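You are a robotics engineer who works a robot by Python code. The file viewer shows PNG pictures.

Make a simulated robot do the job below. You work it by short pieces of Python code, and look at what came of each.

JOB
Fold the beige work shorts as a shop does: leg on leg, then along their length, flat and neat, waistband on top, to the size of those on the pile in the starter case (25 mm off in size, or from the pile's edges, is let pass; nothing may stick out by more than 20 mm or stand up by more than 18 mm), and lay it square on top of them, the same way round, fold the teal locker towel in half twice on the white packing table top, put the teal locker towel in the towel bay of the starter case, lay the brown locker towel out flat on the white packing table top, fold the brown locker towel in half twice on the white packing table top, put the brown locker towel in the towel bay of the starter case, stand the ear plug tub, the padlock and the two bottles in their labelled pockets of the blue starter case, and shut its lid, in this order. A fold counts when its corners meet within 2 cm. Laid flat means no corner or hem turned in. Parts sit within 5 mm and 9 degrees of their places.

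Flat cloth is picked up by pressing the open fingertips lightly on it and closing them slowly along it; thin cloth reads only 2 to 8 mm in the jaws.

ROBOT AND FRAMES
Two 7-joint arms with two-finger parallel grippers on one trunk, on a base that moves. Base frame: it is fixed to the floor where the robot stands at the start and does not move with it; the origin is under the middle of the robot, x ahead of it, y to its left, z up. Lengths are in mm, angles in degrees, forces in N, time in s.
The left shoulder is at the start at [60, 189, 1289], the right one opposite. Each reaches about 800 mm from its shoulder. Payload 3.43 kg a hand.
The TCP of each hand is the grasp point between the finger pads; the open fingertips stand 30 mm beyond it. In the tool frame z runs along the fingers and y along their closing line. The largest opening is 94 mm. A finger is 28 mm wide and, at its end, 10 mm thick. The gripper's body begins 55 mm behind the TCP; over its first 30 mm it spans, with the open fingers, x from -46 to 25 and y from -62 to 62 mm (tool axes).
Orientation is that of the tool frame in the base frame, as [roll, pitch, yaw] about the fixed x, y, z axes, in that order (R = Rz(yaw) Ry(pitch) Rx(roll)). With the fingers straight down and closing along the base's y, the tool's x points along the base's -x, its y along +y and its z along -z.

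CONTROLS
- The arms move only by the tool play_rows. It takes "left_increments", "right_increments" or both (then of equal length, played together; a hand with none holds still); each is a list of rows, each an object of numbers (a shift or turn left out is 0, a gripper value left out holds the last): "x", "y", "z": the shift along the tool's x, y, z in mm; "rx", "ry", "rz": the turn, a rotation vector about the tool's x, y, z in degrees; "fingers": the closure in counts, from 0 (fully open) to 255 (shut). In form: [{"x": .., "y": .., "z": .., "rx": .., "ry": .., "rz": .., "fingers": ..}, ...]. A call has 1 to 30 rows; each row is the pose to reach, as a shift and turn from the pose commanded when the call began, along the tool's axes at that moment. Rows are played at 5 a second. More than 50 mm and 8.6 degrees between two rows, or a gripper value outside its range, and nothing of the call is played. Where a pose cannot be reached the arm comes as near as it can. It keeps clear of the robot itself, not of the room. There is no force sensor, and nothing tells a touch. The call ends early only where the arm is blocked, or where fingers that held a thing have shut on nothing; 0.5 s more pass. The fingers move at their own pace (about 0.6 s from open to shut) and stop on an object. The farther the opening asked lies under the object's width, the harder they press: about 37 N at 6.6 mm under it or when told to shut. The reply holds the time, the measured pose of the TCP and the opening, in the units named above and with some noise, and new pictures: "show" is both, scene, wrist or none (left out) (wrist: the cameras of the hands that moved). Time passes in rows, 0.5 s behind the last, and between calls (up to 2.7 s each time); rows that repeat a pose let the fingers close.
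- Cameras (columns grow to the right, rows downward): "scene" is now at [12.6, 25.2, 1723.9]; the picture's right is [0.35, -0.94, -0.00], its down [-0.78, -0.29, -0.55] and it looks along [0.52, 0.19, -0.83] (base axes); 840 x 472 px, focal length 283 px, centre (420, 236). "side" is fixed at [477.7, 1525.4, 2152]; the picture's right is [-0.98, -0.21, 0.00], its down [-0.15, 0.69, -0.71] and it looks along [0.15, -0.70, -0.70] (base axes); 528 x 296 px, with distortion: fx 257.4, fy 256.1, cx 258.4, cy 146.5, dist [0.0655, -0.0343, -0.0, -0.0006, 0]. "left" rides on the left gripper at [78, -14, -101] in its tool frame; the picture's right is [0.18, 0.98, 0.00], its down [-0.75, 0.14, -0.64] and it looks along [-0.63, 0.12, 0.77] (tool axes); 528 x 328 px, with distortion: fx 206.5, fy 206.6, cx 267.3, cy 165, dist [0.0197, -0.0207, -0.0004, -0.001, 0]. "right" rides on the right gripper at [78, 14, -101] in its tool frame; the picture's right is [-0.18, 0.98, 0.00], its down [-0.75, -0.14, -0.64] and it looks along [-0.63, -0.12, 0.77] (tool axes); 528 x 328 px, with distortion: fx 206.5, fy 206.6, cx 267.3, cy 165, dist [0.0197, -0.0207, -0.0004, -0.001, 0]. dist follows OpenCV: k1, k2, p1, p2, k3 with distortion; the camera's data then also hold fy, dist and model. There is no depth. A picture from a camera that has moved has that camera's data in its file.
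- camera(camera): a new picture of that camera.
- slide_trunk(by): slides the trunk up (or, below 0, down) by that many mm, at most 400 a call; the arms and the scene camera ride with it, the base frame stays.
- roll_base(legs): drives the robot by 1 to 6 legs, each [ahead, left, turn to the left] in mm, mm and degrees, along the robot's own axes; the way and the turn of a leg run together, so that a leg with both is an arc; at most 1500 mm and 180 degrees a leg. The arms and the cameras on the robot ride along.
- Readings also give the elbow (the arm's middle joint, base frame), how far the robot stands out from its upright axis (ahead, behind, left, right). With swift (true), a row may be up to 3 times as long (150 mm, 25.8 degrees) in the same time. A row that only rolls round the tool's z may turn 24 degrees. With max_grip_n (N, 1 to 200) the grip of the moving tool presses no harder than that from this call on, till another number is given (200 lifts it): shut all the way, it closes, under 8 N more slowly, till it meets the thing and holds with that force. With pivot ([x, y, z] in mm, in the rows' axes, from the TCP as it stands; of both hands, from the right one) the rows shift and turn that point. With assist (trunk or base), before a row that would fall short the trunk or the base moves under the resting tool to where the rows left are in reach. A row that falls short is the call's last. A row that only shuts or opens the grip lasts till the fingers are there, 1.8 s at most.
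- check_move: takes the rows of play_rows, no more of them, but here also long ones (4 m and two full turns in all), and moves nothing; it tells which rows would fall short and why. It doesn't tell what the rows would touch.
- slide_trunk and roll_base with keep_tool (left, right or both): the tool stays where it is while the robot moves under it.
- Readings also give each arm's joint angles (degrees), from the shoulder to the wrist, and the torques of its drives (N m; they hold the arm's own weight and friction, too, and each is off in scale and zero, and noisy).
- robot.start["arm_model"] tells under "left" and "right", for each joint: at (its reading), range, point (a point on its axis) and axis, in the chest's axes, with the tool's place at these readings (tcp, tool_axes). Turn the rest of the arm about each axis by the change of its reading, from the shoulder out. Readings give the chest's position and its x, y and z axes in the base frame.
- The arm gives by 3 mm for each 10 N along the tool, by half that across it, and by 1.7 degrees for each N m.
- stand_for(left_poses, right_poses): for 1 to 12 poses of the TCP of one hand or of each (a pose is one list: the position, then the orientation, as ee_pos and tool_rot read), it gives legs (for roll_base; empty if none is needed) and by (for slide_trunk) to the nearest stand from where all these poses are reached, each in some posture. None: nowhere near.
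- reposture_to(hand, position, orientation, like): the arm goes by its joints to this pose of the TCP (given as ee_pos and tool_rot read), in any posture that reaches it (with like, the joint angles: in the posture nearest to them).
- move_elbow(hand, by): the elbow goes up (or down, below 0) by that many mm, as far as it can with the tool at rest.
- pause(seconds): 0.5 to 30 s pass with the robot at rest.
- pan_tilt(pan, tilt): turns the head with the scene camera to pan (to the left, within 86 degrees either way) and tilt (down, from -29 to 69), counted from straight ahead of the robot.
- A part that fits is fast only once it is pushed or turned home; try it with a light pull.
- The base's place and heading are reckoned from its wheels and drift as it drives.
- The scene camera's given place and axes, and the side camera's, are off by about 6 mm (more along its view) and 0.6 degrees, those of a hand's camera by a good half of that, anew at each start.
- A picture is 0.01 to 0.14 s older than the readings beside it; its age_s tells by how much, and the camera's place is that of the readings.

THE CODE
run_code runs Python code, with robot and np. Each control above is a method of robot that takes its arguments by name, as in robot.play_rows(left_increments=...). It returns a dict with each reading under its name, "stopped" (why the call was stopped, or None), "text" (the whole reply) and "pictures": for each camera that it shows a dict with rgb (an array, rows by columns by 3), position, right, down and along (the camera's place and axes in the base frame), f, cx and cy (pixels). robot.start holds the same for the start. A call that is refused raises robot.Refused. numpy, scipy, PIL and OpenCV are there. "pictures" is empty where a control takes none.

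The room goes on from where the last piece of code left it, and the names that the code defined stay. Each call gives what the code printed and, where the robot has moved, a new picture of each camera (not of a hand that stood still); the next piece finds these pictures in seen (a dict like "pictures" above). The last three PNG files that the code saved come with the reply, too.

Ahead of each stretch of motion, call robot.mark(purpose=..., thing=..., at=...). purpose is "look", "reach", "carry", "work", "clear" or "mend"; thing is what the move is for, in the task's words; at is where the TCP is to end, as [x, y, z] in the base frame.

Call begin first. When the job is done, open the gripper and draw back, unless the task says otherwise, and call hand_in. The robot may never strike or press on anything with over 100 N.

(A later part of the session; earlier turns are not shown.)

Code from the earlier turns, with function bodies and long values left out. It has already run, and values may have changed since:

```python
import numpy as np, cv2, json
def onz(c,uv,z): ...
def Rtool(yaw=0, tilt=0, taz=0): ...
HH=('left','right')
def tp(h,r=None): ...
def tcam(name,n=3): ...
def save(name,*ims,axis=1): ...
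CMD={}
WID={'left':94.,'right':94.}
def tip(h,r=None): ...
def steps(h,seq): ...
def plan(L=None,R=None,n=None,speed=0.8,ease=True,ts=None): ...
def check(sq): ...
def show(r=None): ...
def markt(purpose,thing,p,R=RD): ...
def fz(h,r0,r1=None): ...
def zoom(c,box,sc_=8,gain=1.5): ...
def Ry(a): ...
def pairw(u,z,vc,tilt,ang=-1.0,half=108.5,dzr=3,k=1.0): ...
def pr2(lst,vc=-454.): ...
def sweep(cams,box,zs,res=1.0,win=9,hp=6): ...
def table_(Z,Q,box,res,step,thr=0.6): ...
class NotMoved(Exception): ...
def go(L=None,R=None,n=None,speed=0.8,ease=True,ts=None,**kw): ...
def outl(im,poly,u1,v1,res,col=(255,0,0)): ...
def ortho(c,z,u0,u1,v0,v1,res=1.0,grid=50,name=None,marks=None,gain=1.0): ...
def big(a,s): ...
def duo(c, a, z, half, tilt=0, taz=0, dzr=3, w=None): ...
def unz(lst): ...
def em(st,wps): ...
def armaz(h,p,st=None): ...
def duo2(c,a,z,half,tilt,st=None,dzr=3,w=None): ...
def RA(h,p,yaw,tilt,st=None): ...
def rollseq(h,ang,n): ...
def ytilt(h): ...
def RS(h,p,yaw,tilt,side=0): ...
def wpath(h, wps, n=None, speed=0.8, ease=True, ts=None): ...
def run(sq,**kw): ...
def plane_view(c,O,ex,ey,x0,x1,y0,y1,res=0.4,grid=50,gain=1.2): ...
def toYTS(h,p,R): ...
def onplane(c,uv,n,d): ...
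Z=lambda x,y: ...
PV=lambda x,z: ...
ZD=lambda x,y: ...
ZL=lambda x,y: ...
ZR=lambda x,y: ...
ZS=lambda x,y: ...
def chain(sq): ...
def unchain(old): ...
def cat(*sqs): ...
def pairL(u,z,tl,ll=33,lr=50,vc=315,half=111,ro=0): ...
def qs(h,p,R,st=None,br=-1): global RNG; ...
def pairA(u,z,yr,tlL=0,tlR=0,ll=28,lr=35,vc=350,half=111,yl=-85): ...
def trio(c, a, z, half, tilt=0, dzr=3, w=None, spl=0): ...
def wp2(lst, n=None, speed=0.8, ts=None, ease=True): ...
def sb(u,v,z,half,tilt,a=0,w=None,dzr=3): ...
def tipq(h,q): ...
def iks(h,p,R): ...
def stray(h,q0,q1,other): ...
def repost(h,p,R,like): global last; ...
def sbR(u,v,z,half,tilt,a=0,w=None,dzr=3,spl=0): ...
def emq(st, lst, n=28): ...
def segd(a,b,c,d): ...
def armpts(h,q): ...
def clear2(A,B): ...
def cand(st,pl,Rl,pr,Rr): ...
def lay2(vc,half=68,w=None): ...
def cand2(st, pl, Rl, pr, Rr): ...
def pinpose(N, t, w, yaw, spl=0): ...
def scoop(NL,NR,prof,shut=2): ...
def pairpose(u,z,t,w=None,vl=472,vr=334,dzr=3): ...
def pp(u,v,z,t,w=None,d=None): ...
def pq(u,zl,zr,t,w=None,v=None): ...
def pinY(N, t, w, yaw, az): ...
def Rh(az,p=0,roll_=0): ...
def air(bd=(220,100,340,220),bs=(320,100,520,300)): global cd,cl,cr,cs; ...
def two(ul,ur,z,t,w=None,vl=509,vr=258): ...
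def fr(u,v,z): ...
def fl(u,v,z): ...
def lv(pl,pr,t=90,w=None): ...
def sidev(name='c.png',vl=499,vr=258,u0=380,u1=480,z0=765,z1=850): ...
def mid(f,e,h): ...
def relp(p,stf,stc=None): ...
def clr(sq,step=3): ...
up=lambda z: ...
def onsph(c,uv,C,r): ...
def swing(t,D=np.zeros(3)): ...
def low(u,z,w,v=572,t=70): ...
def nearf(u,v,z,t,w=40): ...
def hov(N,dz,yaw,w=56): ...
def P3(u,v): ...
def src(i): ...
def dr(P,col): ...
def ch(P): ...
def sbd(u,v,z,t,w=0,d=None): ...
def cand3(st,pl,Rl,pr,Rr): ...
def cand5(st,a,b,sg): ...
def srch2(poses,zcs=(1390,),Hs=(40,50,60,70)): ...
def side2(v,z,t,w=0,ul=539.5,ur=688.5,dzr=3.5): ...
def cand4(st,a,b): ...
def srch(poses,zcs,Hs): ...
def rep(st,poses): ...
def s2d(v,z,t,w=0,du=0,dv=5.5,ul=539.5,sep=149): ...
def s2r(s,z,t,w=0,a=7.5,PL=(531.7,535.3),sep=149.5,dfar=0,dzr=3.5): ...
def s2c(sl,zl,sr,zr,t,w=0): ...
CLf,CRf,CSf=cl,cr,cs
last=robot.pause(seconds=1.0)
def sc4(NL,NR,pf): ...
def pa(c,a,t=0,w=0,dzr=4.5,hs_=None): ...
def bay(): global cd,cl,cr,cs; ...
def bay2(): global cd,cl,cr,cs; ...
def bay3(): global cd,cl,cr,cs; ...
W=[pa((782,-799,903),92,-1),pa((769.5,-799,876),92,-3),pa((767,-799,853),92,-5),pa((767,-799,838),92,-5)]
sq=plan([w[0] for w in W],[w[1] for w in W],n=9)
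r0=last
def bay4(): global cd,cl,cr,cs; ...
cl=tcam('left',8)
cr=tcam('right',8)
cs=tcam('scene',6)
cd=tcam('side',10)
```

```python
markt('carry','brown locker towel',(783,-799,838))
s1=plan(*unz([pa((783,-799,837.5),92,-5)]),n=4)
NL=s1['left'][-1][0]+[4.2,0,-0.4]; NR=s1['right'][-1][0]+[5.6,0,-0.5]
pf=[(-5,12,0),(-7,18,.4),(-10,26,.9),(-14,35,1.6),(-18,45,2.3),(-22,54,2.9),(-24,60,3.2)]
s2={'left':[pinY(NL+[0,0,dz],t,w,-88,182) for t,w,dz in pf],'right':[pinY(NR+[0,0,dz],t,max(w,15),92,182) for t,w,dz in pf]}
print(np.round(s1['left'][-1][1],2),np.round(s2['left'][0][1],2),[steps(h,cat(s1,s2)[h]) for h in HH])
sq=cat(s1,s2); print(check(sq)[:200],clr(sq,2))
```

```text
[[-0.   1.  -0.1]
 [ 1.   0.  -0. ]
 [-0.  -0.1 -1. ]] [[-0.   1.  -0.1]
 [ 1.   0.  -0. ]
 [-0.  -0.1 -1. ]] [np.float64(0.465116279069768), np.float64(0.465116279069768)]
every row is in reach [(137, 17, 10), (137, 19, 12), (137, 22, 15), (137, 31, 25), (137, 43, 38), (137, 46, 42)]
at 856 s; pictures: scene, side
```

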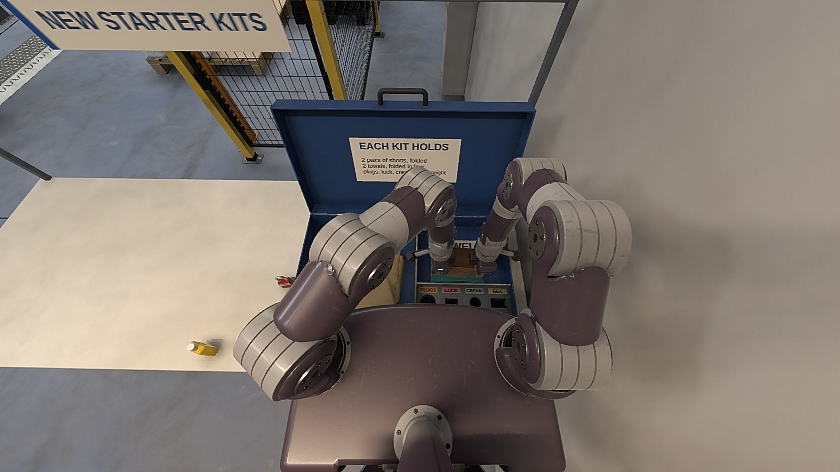

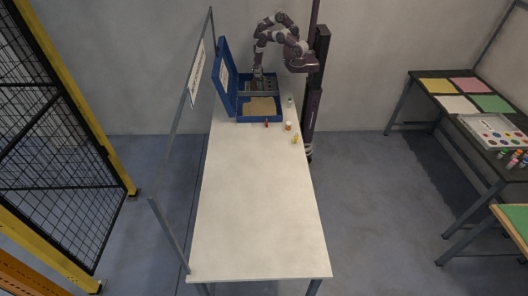

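```python
r0=last
run(s1); print(fz('left',r0),fz('right',r0))
cl=tcam('left',3); a1=ortho(cl,818,715,920,-790,-690,0.25,10,gain=1.7)
pf=[(-5,13,0),(-6,16,.2),(-8,21,.5),(-11,28,1.0),(-14,36,1.6),(-18,45,2.3),(-22,54,2.9),(-24,60,3.2)]
s2={'left':[pinY(NL+[0,0,dz],t,w,-88,182) for t,w,dz in pf],'right':[pinY(NR+[0,0,dz],t,w+2,92,182) for t,w,dz in pf]}
markt('clear','brown locker towel',s2['left'][-1][0],s2['left'][-1][1])
run(s2); show()
cl=tcam('left',5);cr=tcam('right',5);cs=tcam('scene',3)
save('a.png',zoom(cl,(190,40,440,210),3.7,1.7),zoom(cr,(100,40,350,210),3.7,1.3))
save('b.png',a1,ortho(cl,830,715,920,-800,-690,0.25,10,gain=1.7),ortho(cr,834,715,920,-920,-810,0.25,10,gain=1.4))
print(cl['position'],cr['position'])
```

```text
(np.float64(-1.6430718499656942), [0.4, -0.71, -0.33, 0.0, -0.21, -0.19, -0.02]) (np.float64(-1.3996429470264506), [-0.38, -0.49, -0.23, 0.22, -0.06, -0.22, -0.04])
t 859.3 stop None stand [ 414.7 -683.4    1.3 1314.8]
  left tip [ 757.5 -732.   852.4] err [ 0.1 -0.6 -0.1] z [-0.41, -0.01, -0.91] w 60.2 q [-32.8, 77.5, 15.8, 64.8, 19.1, 43.9, -72.7] tq [-0.44, -14.48, -9.42, -1.04, 0.12, 0.38, 0.1]
  right tip [ 763.2 -869.9  857.1] err [ 0.5 -1.3 -0.2] z [-0.4, -0.01, -0.92] w 62.2 q [0.3, 57.4, 46.4, 62.9, -0.7, 36.8, -90.6] tq [-1.01, -12.39, -5.23, -2.49, -0.1, 0.56, 0.0]
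[ 795.1 -654.   979.6] [ 804.  -945.7  982.1]
at 859 s; pictures: scene, right, left, side, a.png, b.png
```

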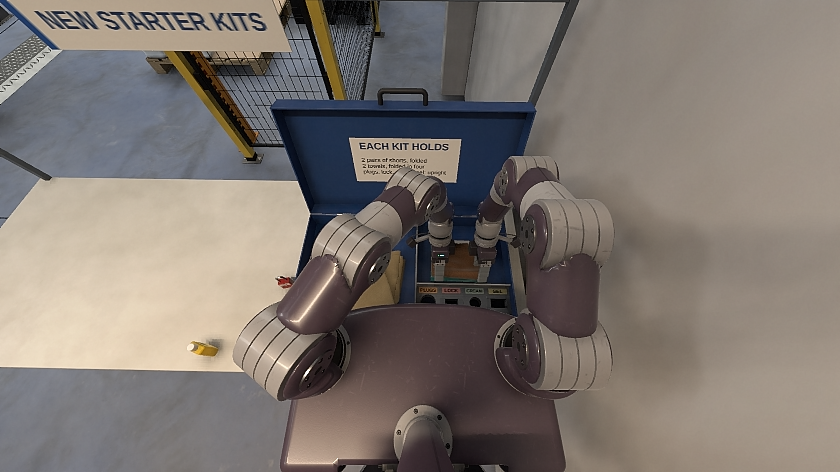

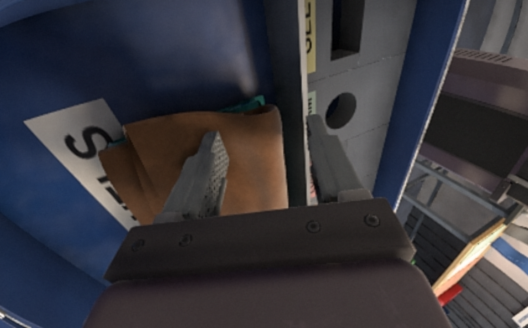

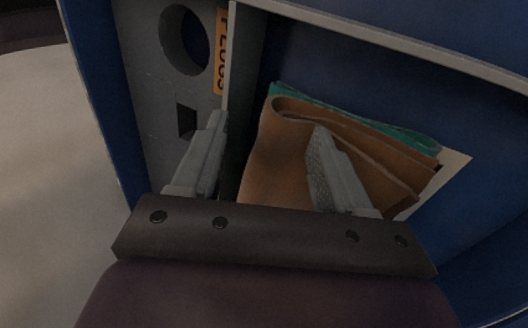

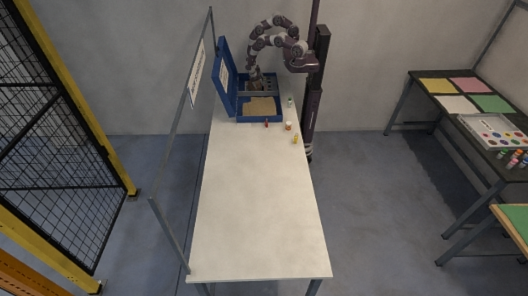

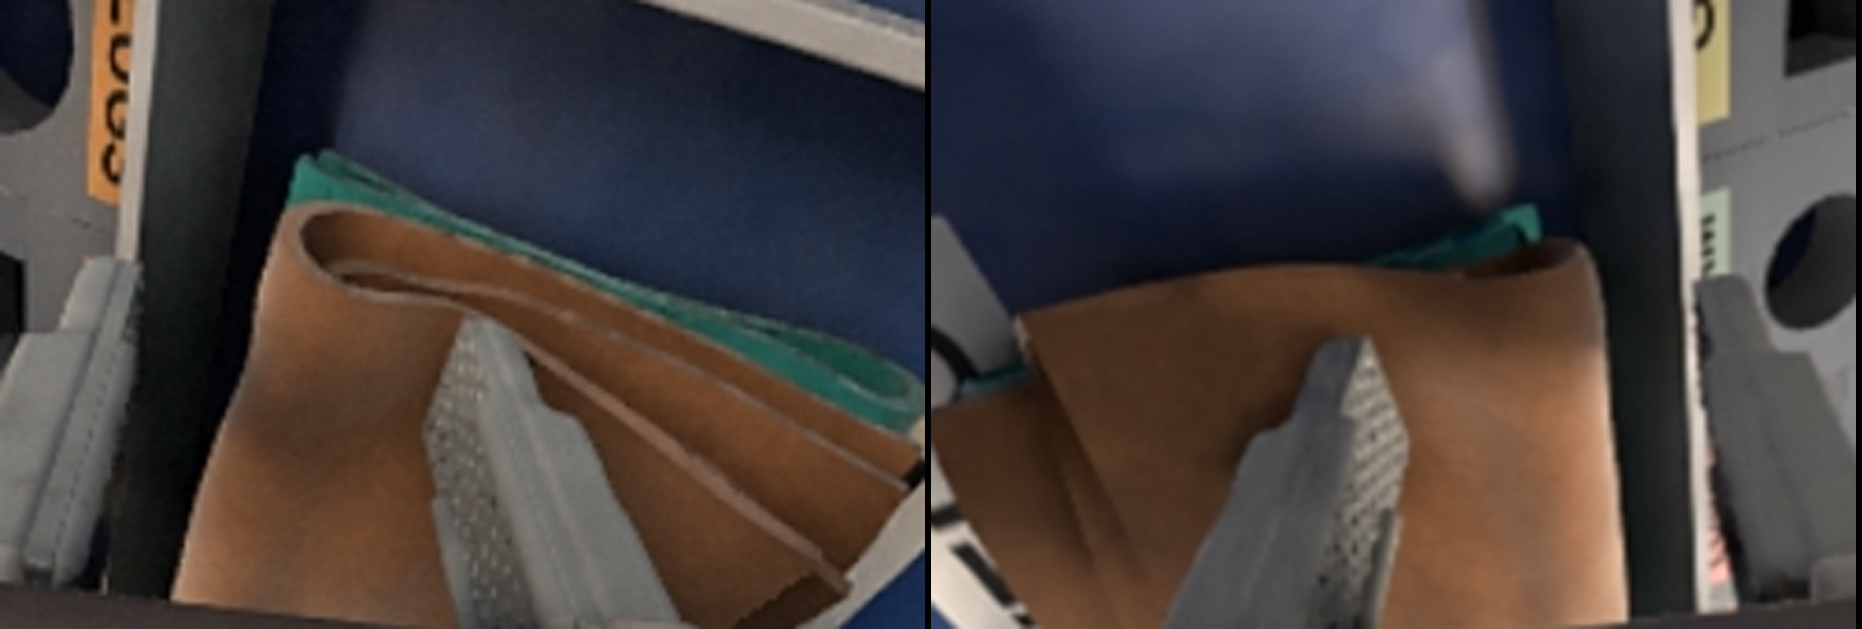

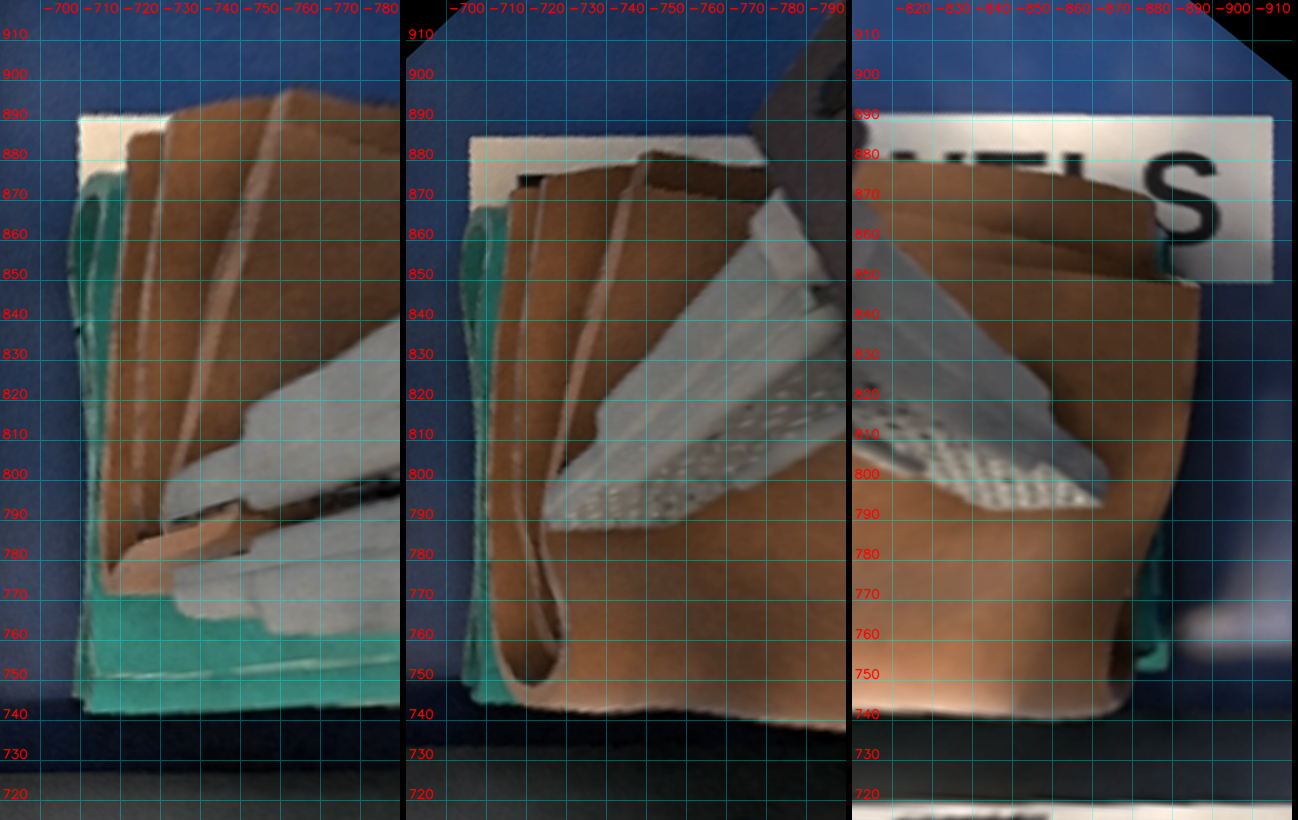

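```python
a=CMD['left'];b=CMD['right']
L2,R2=pa((790,-799,915),92,-8,60,hs_=74)
markt('clear','brown locker towel',L2[0],L2[1])
go([(a[0]+[2,0,22],a[1],60),L2],[(b[0]+[2,0,22],b[1],62),R2],n=7); show()
cl=tcam('left',8);cr=tcam('right',8);cs=tcam('scene',4);cd=tcam('side',8)
save('a.png',zoom(cl,(190,40,380,190),4.8,1.7),zoom(cr,(150,40,340,190),4.8,1.3))
save('b.png',ortho(cl,836,720,900,-830,-690,0.18,10,gain=1.8),ortho(cr,840,720,900,-920,-780,0.18,10,gain=1.5))
save('c.png',zoom(cd,(238,68,272,98),22,1.6),zoom(cs,(425,235,495,290),12,1.6))
print(cl['position'],cr['position'])
```

```text
t 861.2 stop None stand [ 414.7 -683.4    1.3 1314.8]
  left tip [ 787.4 -726.3  914.8] err [ 0.  -1.2 -0.2] z [-0.14, -0.01, -0.99] w 60.2 q [-34.7, 57.8, 21.8, 82.0, 11.5, 25.3, -65.0] tq [-0.96, -14.43, -10.33, -1.44, -0.05, 0.14, 0.04]
  right tip [ 792.7 -874.1  918.3] err [ 0.1 -1.1 -1.2] z [-0.14, -0.0, -0.99] w 59.2 q [1.3, 36.0, 53.8, 77.9, -0.5, 20.3, -91.7] tq [-0.51, -11.76, -6.58, -2.54, -0.12, 0.19, 0.08]
[ 788.3 -649.2 1047.9] [ 798.4 -951.4 1049.3]
at 861 s; pictures: scene, right, left, side, a.png, b.png, c.png
```

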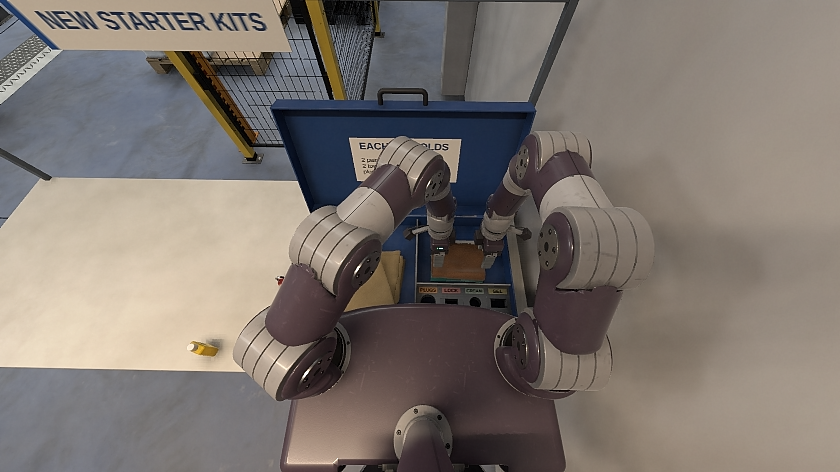

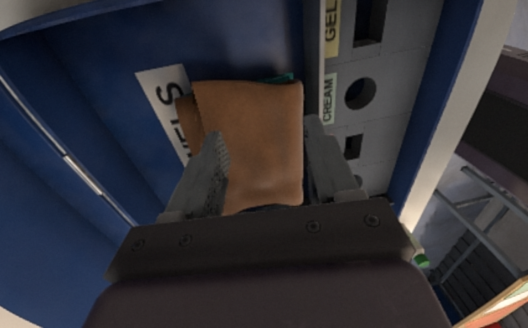

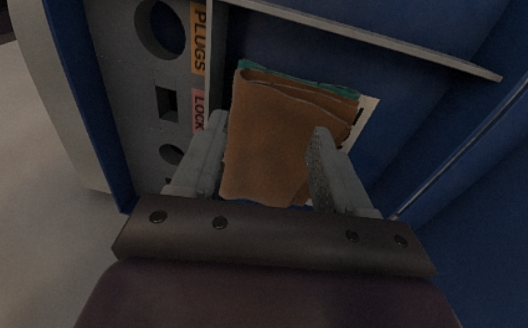

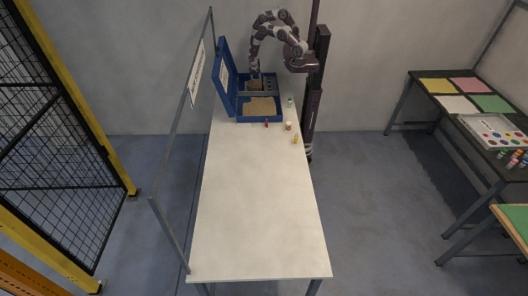

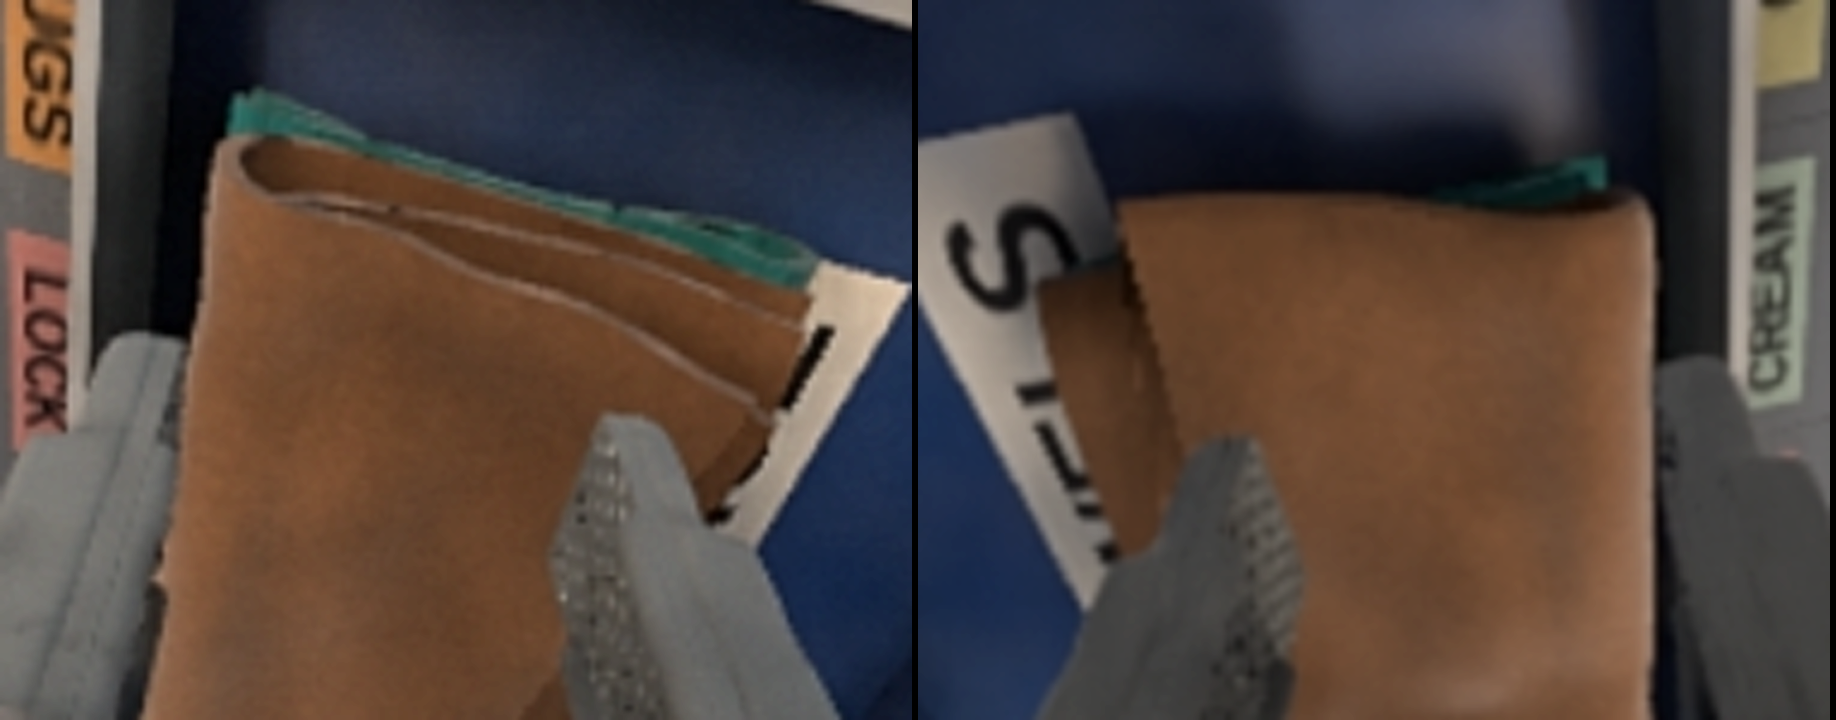

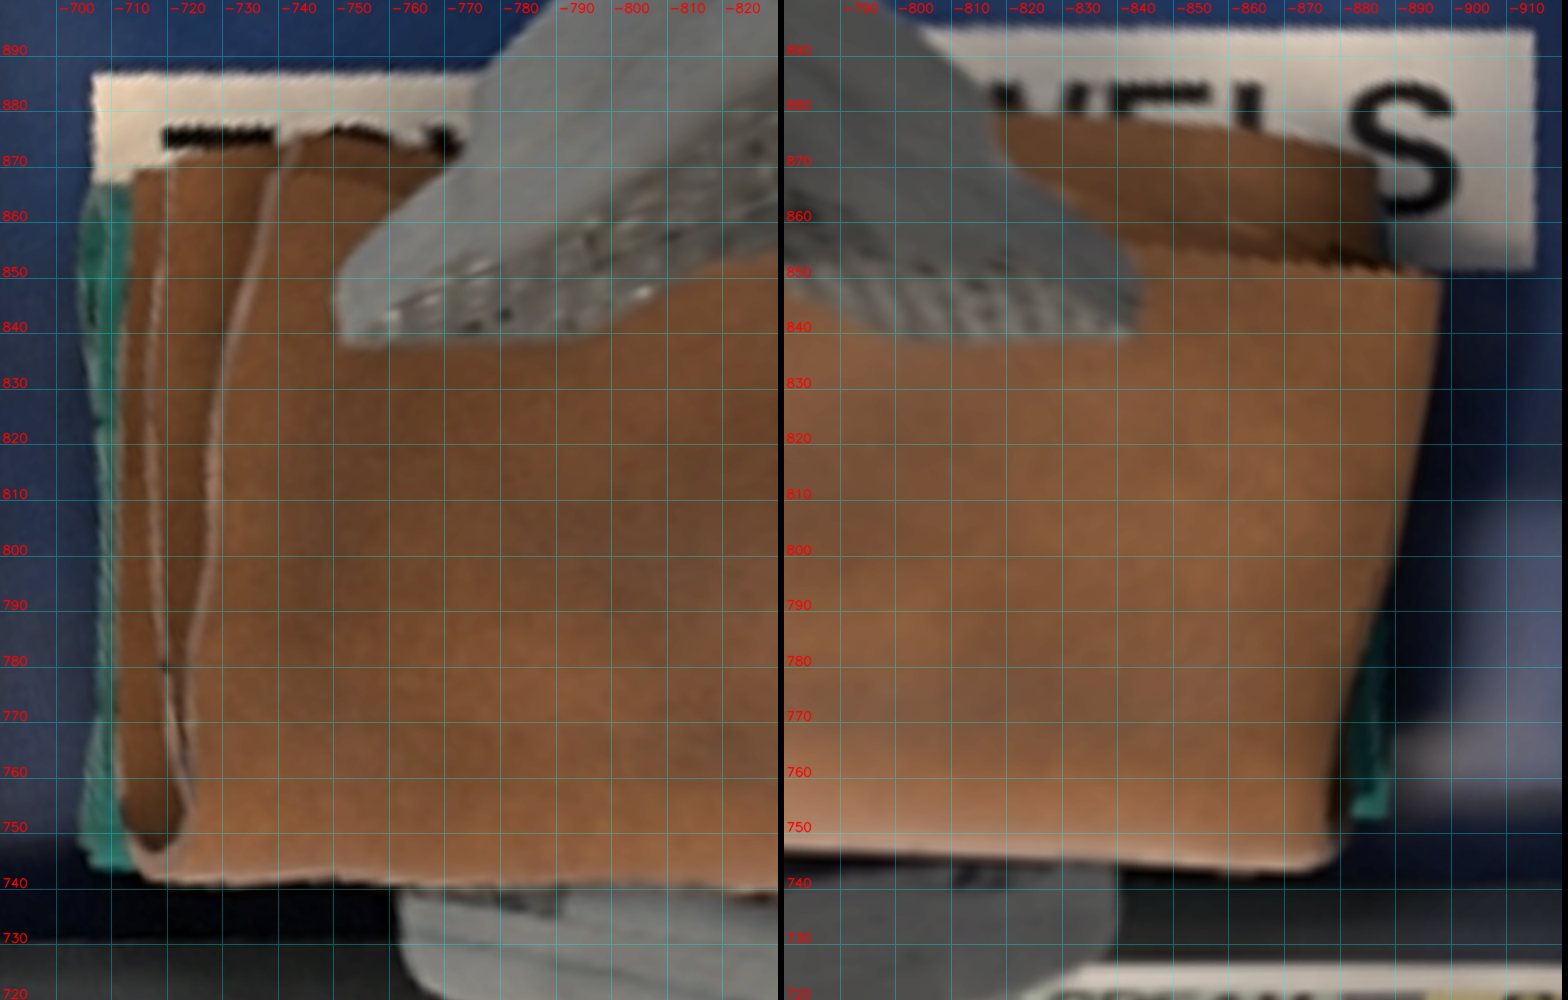

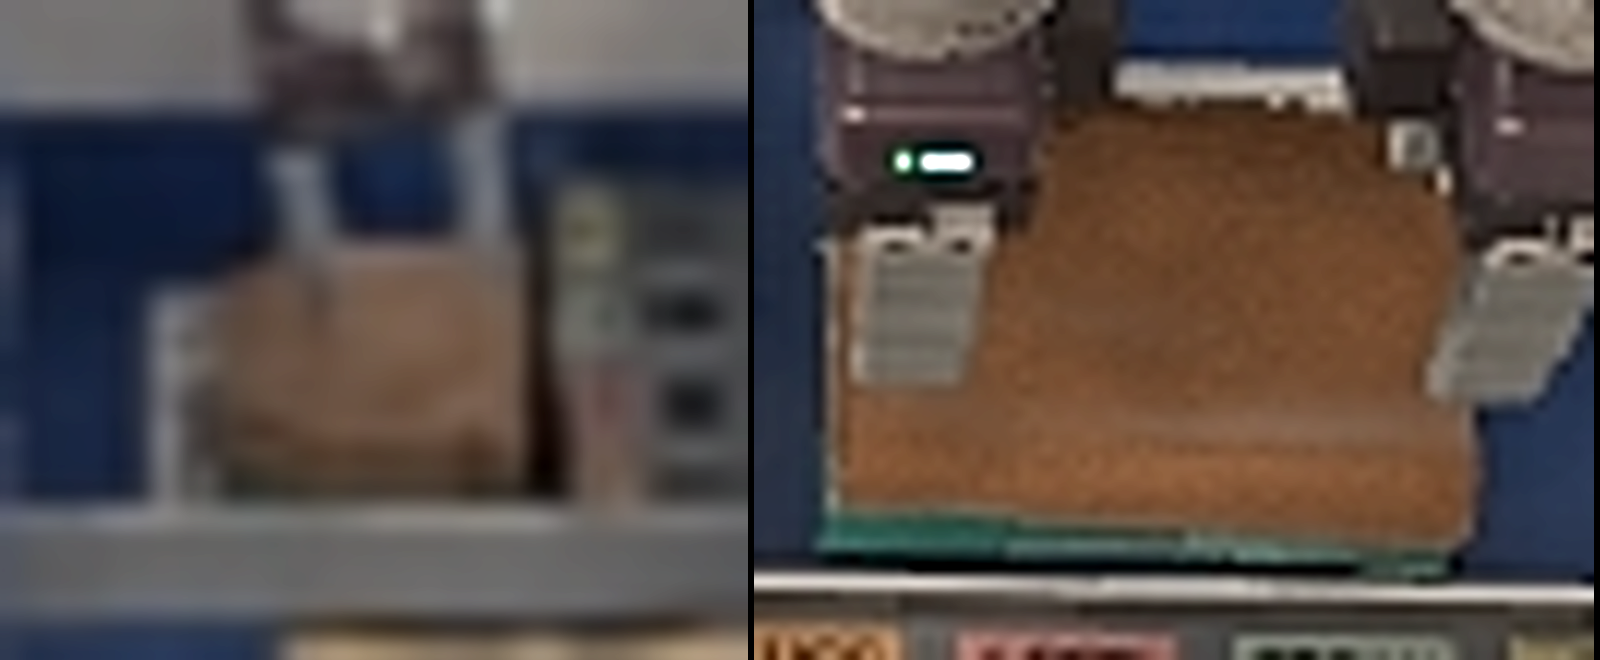

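```python
CLb,CRb,CSb=cl,cr,cs
ids=[]
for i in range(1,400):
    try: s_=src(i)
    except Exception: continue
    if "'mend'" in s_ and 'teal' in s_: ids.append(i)
print(ids)
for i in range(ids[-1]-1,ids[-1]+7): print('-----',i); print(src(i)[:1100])
```

```text
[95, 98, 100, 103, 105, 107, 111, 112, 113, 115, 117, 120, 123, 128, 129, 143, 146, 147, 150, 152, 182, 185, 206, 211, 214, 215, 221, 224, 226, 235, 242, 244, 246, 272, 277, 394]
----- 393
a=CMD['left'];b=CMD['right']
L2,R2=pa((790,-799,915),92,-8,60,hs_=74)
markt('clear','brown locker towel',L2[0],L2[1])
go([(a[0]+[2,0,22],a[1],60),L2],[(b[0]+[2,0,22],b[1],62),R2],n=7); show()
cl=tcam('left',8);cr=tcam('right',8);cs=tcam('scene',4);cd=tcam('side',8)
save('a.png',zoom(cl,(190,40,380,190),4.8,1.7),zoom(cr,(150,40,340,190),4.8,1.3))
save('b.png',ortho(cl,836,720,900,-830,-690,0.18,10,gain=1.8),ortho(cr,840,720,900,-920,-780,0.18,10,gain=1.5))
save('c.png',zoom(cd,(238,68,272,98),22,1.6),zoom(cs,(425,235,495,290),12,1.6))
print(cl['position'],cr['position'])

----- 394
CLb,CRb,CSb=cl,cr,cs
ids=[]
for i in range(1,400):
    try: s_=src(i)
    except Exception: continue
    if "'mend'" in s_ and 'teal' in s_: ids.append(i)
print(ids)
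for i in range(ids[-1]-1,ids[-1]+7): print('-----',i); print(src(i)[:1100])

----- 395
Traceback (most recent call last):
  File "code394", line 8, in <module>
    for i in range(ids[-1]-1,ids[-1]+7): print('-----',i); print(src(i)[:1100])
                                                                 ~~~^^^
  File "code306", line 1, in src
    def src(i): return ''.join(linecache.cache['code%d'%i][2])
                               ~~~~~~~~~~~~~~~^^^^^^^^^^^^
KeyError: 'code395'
at 861 s; pictures: none, as the robot has not moved
```

```python
Rg=Rtool(-10)
markt('mend','brown locker towel',(832,-884,842),Rg)
sq=plan(None,[((815,-882,908),Rtool(40,-4,0),50),((832,-887,882),Rg,40)],speed=0.9)
sq['left']=[(CMD['left'][0],CMD['left'][1],WID['left'])]*len(sq['right'])
print(len(sq['right']),clr(sq,3)); del sq['left']
run(sq); show()
cr=tcam('right',8);cs=tcam('scene',4)
save('a.png',zoom(cr,(170,40,370,190),6,1.4))
save('b.png',ortho(cr,840,720,900,-920,-780,0.18,10,gain=1.5),ortho(CRb,840,720,900,-920,-780,0.18,10,gain=1.5))
print(cr['position'])
```

```text
17 [(151, 26, 20), (156, 26, 19), (159, 26, 17), (162, 26, 16), (163, 26, 13), (162, 26, 13)]
t 865.0 stop None stand [ 414.7 -683.4    1.3 1314.8]
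  left tip [ 787.  -726.3  914.8] err [-0.4 -1.3 -0.2] z [-0.14, -0.01, -0.99] w 60.2 q [-34.7, 57.8, 21.8, 82.0, 11.4, 25.3, -64.9] tq [-0.51, -14.09, -10.51, -1.4, 0.03, 0.2, 0.04]
  right tip [ 832.4 -887.8  881. ] err [ 0.4 -0.8 -1. ] z [0.0, 0.0, -1.0] w 41.1 q [3.7, 44.0, 52.9, 71.9, 0.3, 10.9, 7.1] tq [-0.46, -12.65, -5.94, -2.6, -0.03, 0.0, 0.04]
[ 757.2 -859.8 1011. ]
at 865 s; pictures: scene, right, side, a.png, b.png
```

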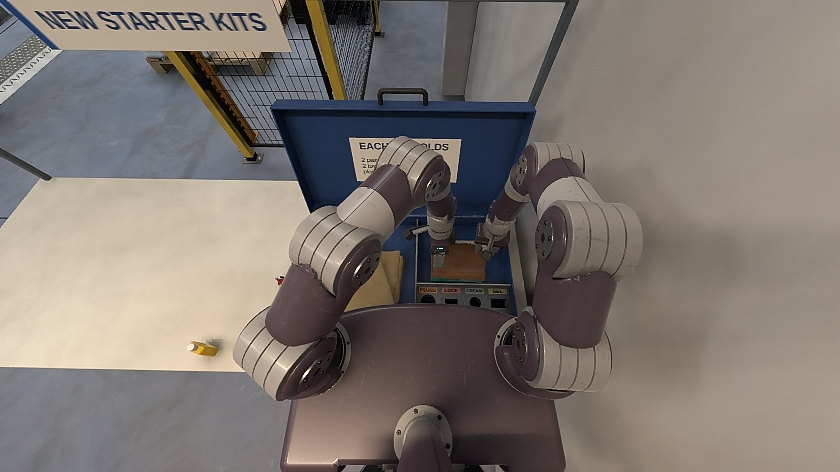

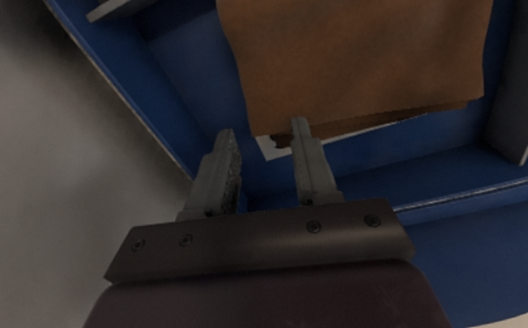

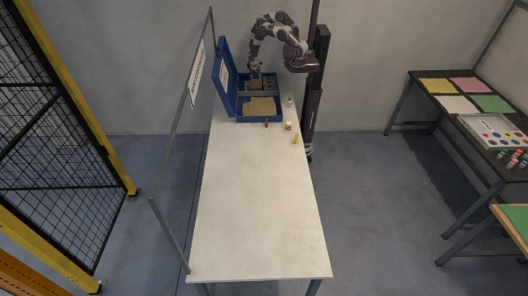

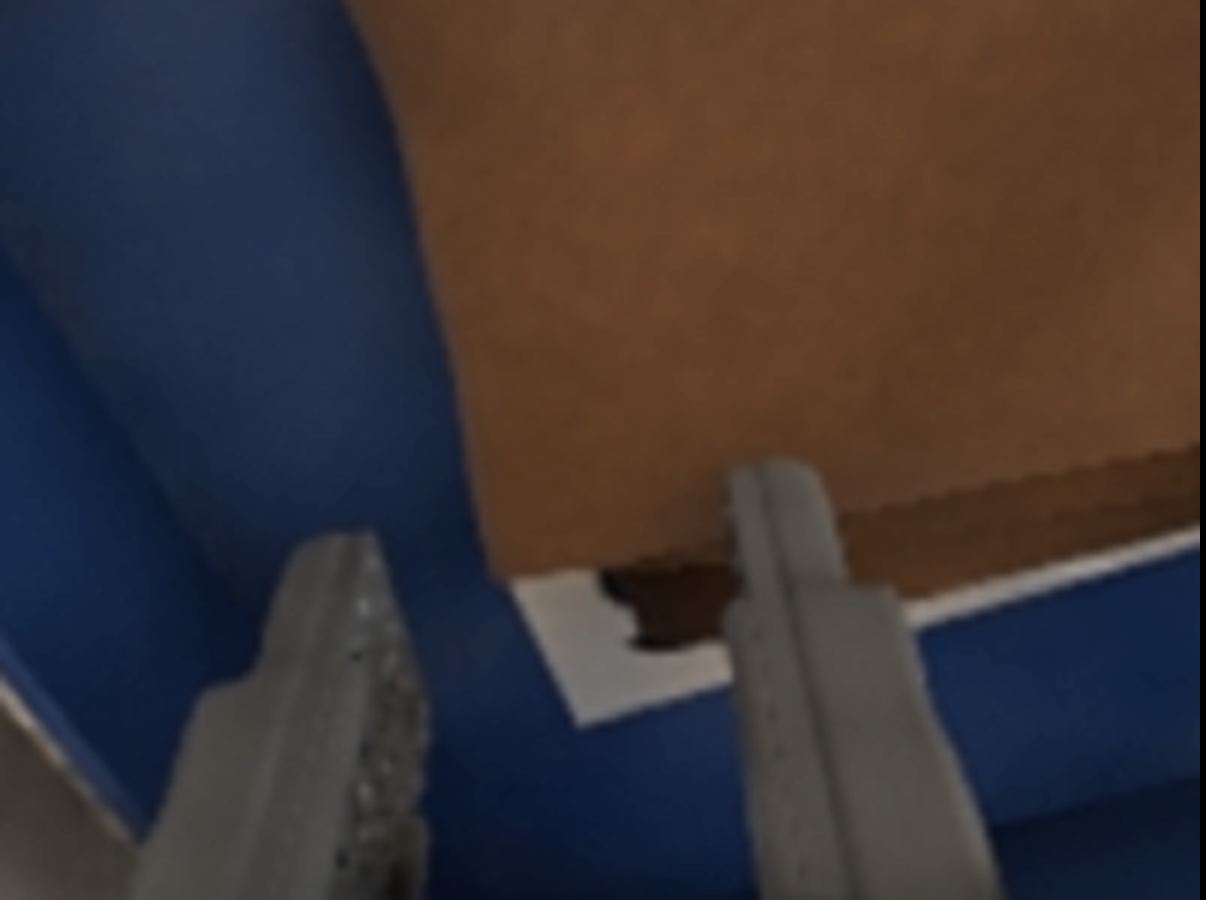

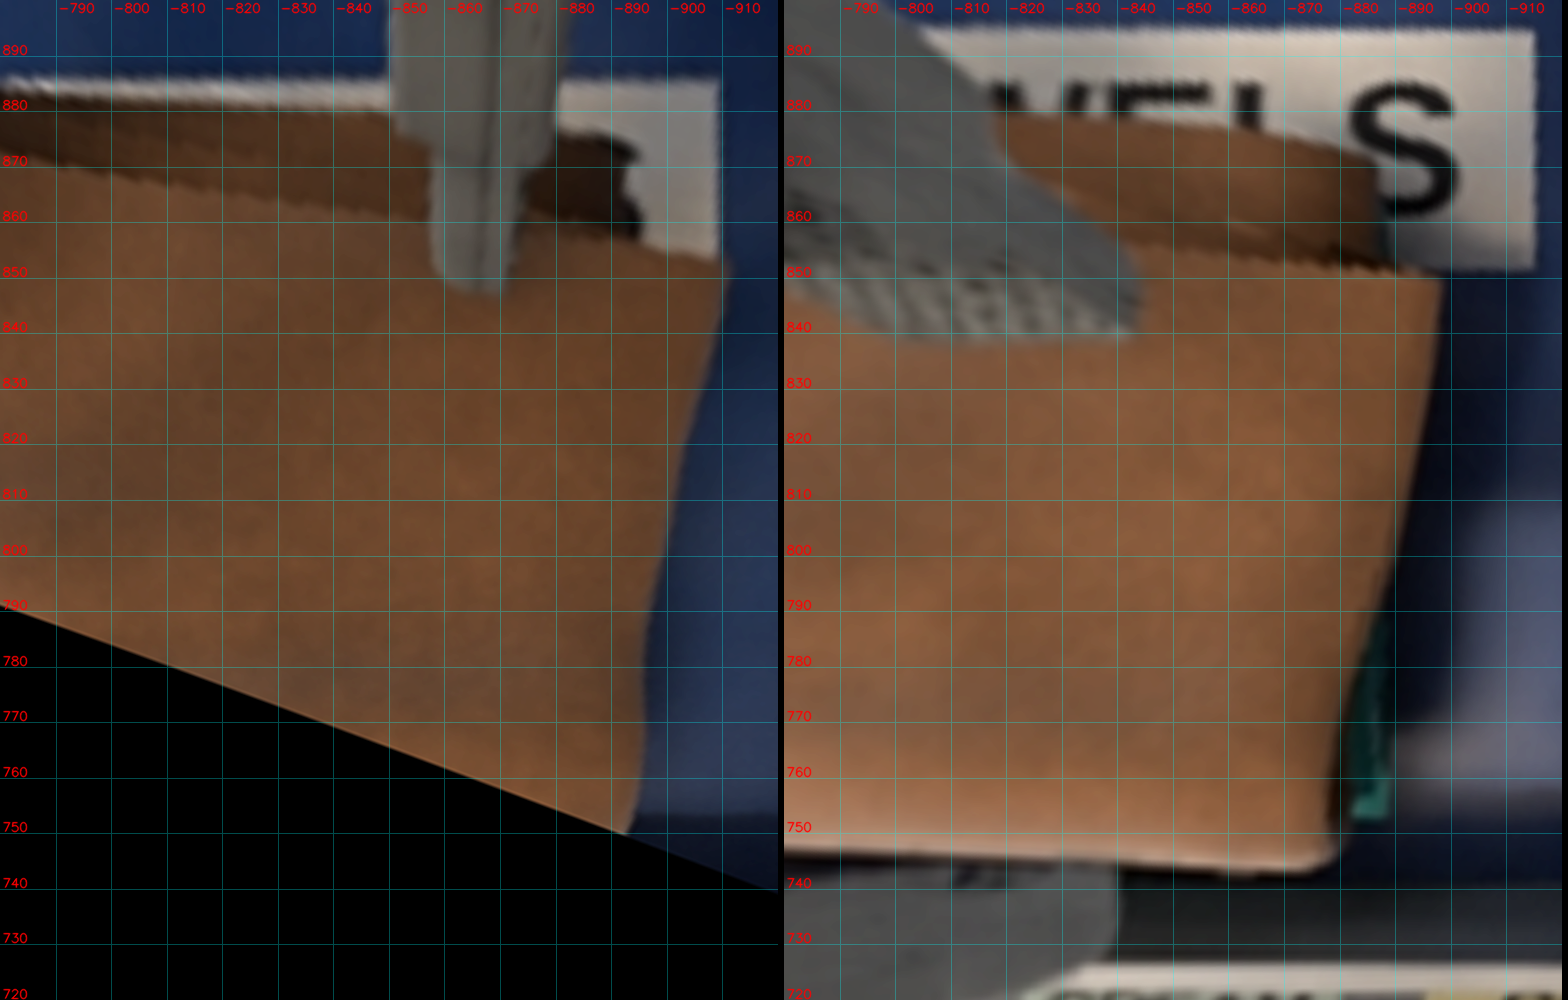

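```python
zt=tip('right')[2]
for nm,px in[('inner',(728,470)),('outer',(375,533))]:
    print(nm,np.round(onz(cr,(170+px[0]/6-.42,40+px[1]/6-.42),zt),1))
p,R=tip('right'),tp('right')[1]
print([np.round(p+R[:,0]*10+R[:,1]*s*20.5,1) for s in(1,-1)])
for px in[(497,580),(460,400),(430,270),(400,140)]:
    print([np.round(onz(cr,(170+px[0]/6-.42,40+px[1]/6-.42),z),1).tolist() for z in(844,849)])
```

```text
inner [ 825.5 -867.8  881. ]
outer [ 818.6 -909.5  881. ]
[array([ 826. , -865.9,  881. ]), array([ 819. , -906.3,  880.9])]
[[850.4, -909.5, 844.0], [847.6, -908.0, 849.0]]
[[821.1, -902.7, 844.0], [819.2, -901.4, 849.0]]
[[803.2, -898.9, 844.0], [801.9, -897.7, 849.0]]
[[787.6, -895.6, 844.0], [786.7, -894.5, 849.0]]
at 865 s; pictures: none, as the robot has not moved
```

```python
N=np.array([833,-880.5,844.]); ya=-11; az=-101
a=pinY(N,10,36,ya,az); r0=last
s1=plan(None,[(a[0]+[0,0,14],a[1],36),a],n=5)
run(s1); print(fz('right',r0)); cr=tcam('right',4); im0=zoom(cr,(190,60,350,180),5.5,1.6)
s2={'right':[pinY(N,t,w,ya,az) for t,w in[(10,31),(10,26),(10,21),(9,17),(8,13),(6,10),(5,8)]]}
s2['right']+= [(s2['right'][-1][0],s2['right'][-1][1],0)]*2
run(s2); show(); print(fz('right',r0))
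cr=tcam('right',6); cl=tcam('left',4)
save('a.png',im0,zoom(cr,(190,60,350,180),5.5,1.6))
save('b.png',ortho(cr,840,740,900,-920,-700,0.22,10,gain=1.6),ortho(cl,836,720,900,-830,-690,0.22,10,gain=1.8))
```

```text
(np.float64(-0.05838714291097363), [-0.04, -0.18, 0.22, 0.01, -0.02, 0.14, -0.06])
t 873.5 stop None stand [ 414.7 -683.4    1.3 1314.8]
  left tip [ 787.  -726.4  914.8] err [-0.5 -1.4 -0.2] z [-0.14, -0.01, -0.99] w 60.2 q [-34.7, 57.8, 21.8, 82.0, 11.4, 25.3, -64.9] tq [-0.45, -14.36, -10.35, -1.34, 0.08, 0.15, 0.02]
  right tip [ 833.2 -885.   842.9] err [ 0.9 -0.6 -0.7] z [0.02, 0.09, -1.0] w 3.4 q [6.6, 49.6, 58.0, 61.3, 26.6, 11.5, -20.7] tq [-1.14, -12.75, -6.05, -2.48, -0.14, 0.12, 0.01]
(np.float64(-0.2691211074682255), [-0.68, -0.1, -0.11, 0.12, -0.11, 0.12, -0.03])
at 874 s; pictures: scene, right, side, a.png, b.png
```

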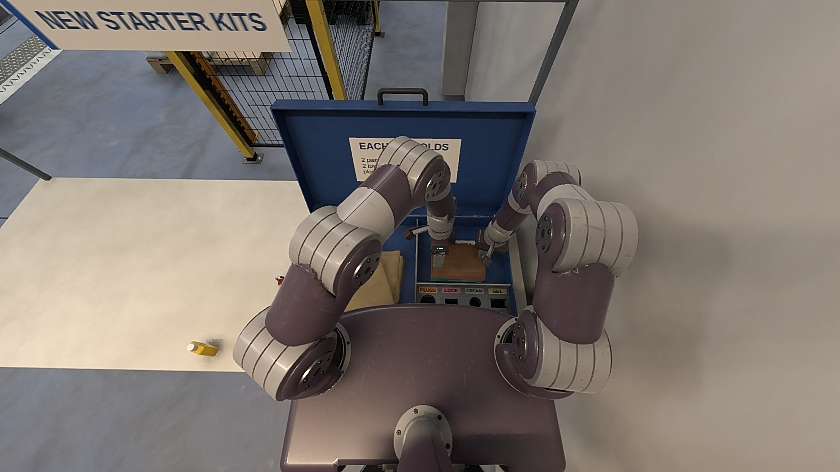

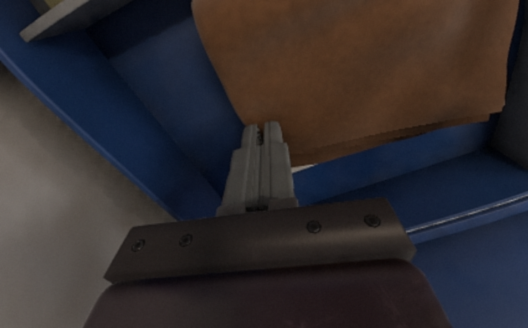

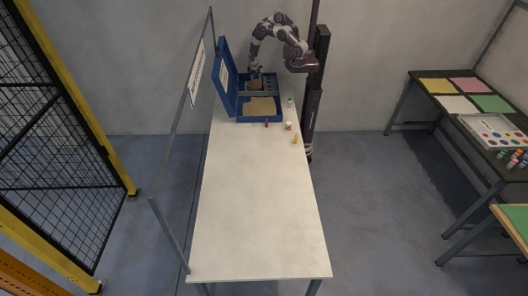

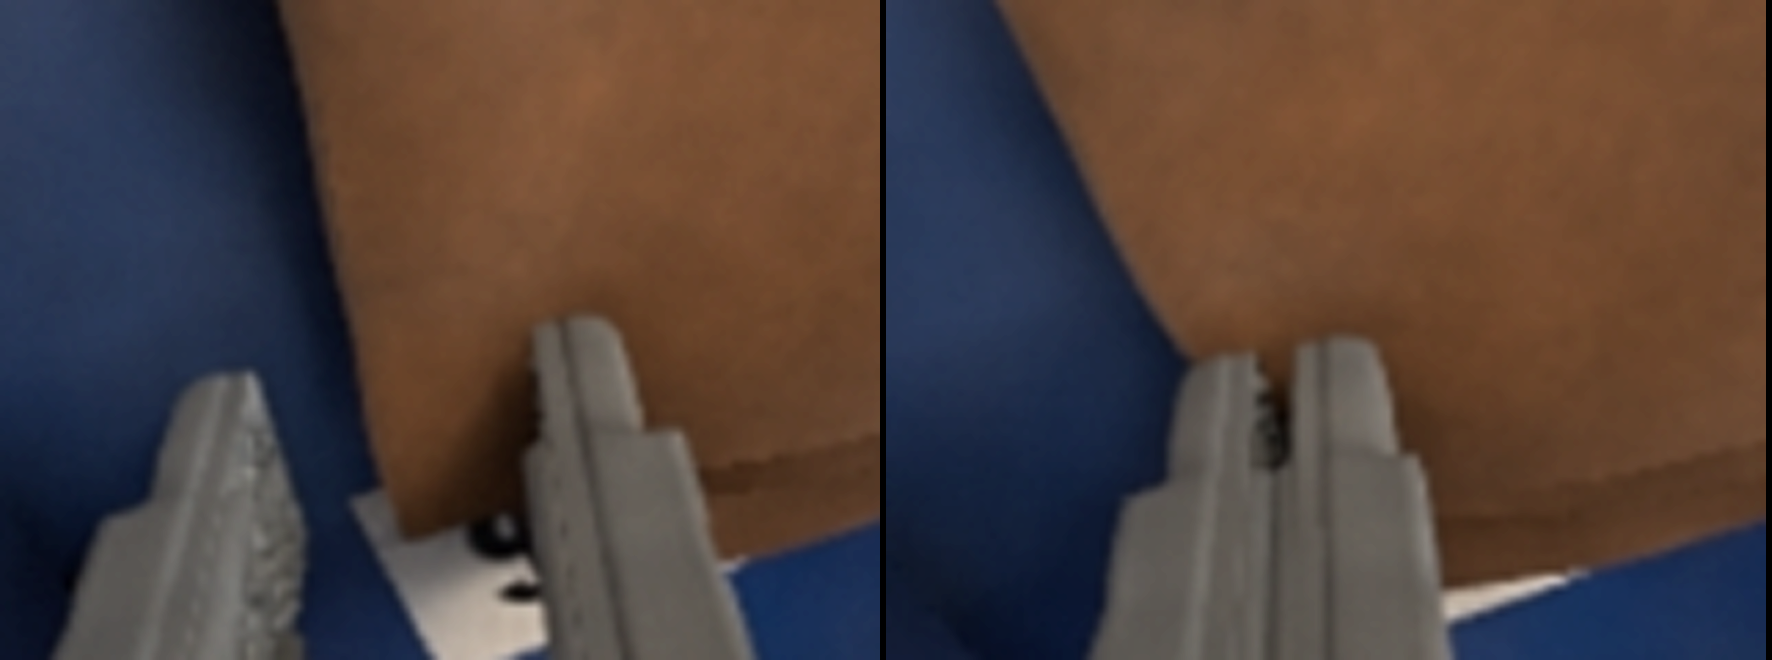

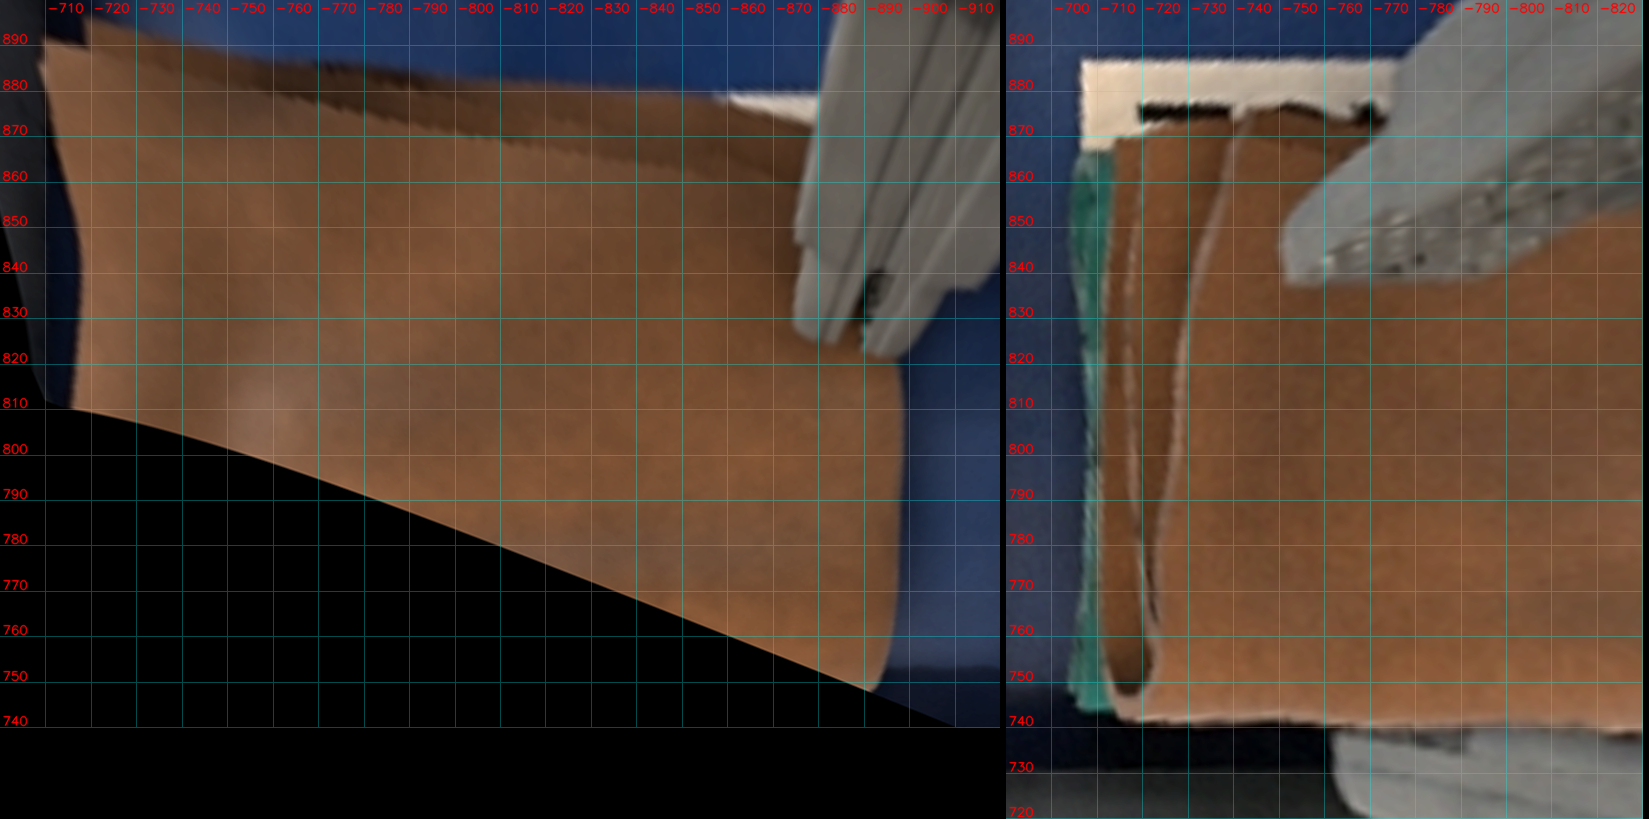

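```python
p0,R0_=CMD['right']
go(None,[(p0+[4,3,18],Rtool(-9,2,79),0)],n=4); show()
cr=tcam('right',6); cl=tcam('left',4); cs=tcam('scene',4)
save('a.png',zoom(cr,(190,60,350,180),5.5,1.6),zoom(cs,(425,235,505,290),11,1.6))
save('b.png',ortho(cr,840,740,900,-920,-700,0.22,10,gain=1.6),ortho(cl,836,720,900,-830,-690,0.22,10,gain=1.8))
```

```text
t 874.8 stop None stand [ 414.7 -683.4    1.3 1314.8]
  left tip [ 787.  -726.4  914.9] err [-0.5 -1.4 -0.1] z [-0.14, -0.01, -0.99] w 60.2 q [-34.7, 57.8, 21.8, 82.0, 11.4, 25.3, -64.9] tq [-0.51, -14.45, -10.88, -1.69, 0.07, 0.19, 0.04]
  right tip [ 836.6 -882.7  860.3] err [ 0.4 -1.3 -1.3] z [0.01, 0.04, -1.0] w 3.4 q [4.3, 49.7, 50.0, 70.3, 13.4, 9.8, -7.2] tq [-1.2, -13.27, -6.01, -2.45, -0.1, 0.16, 0.04]
at 875 s; pictures: scene, right, side, a.png, b.png
```

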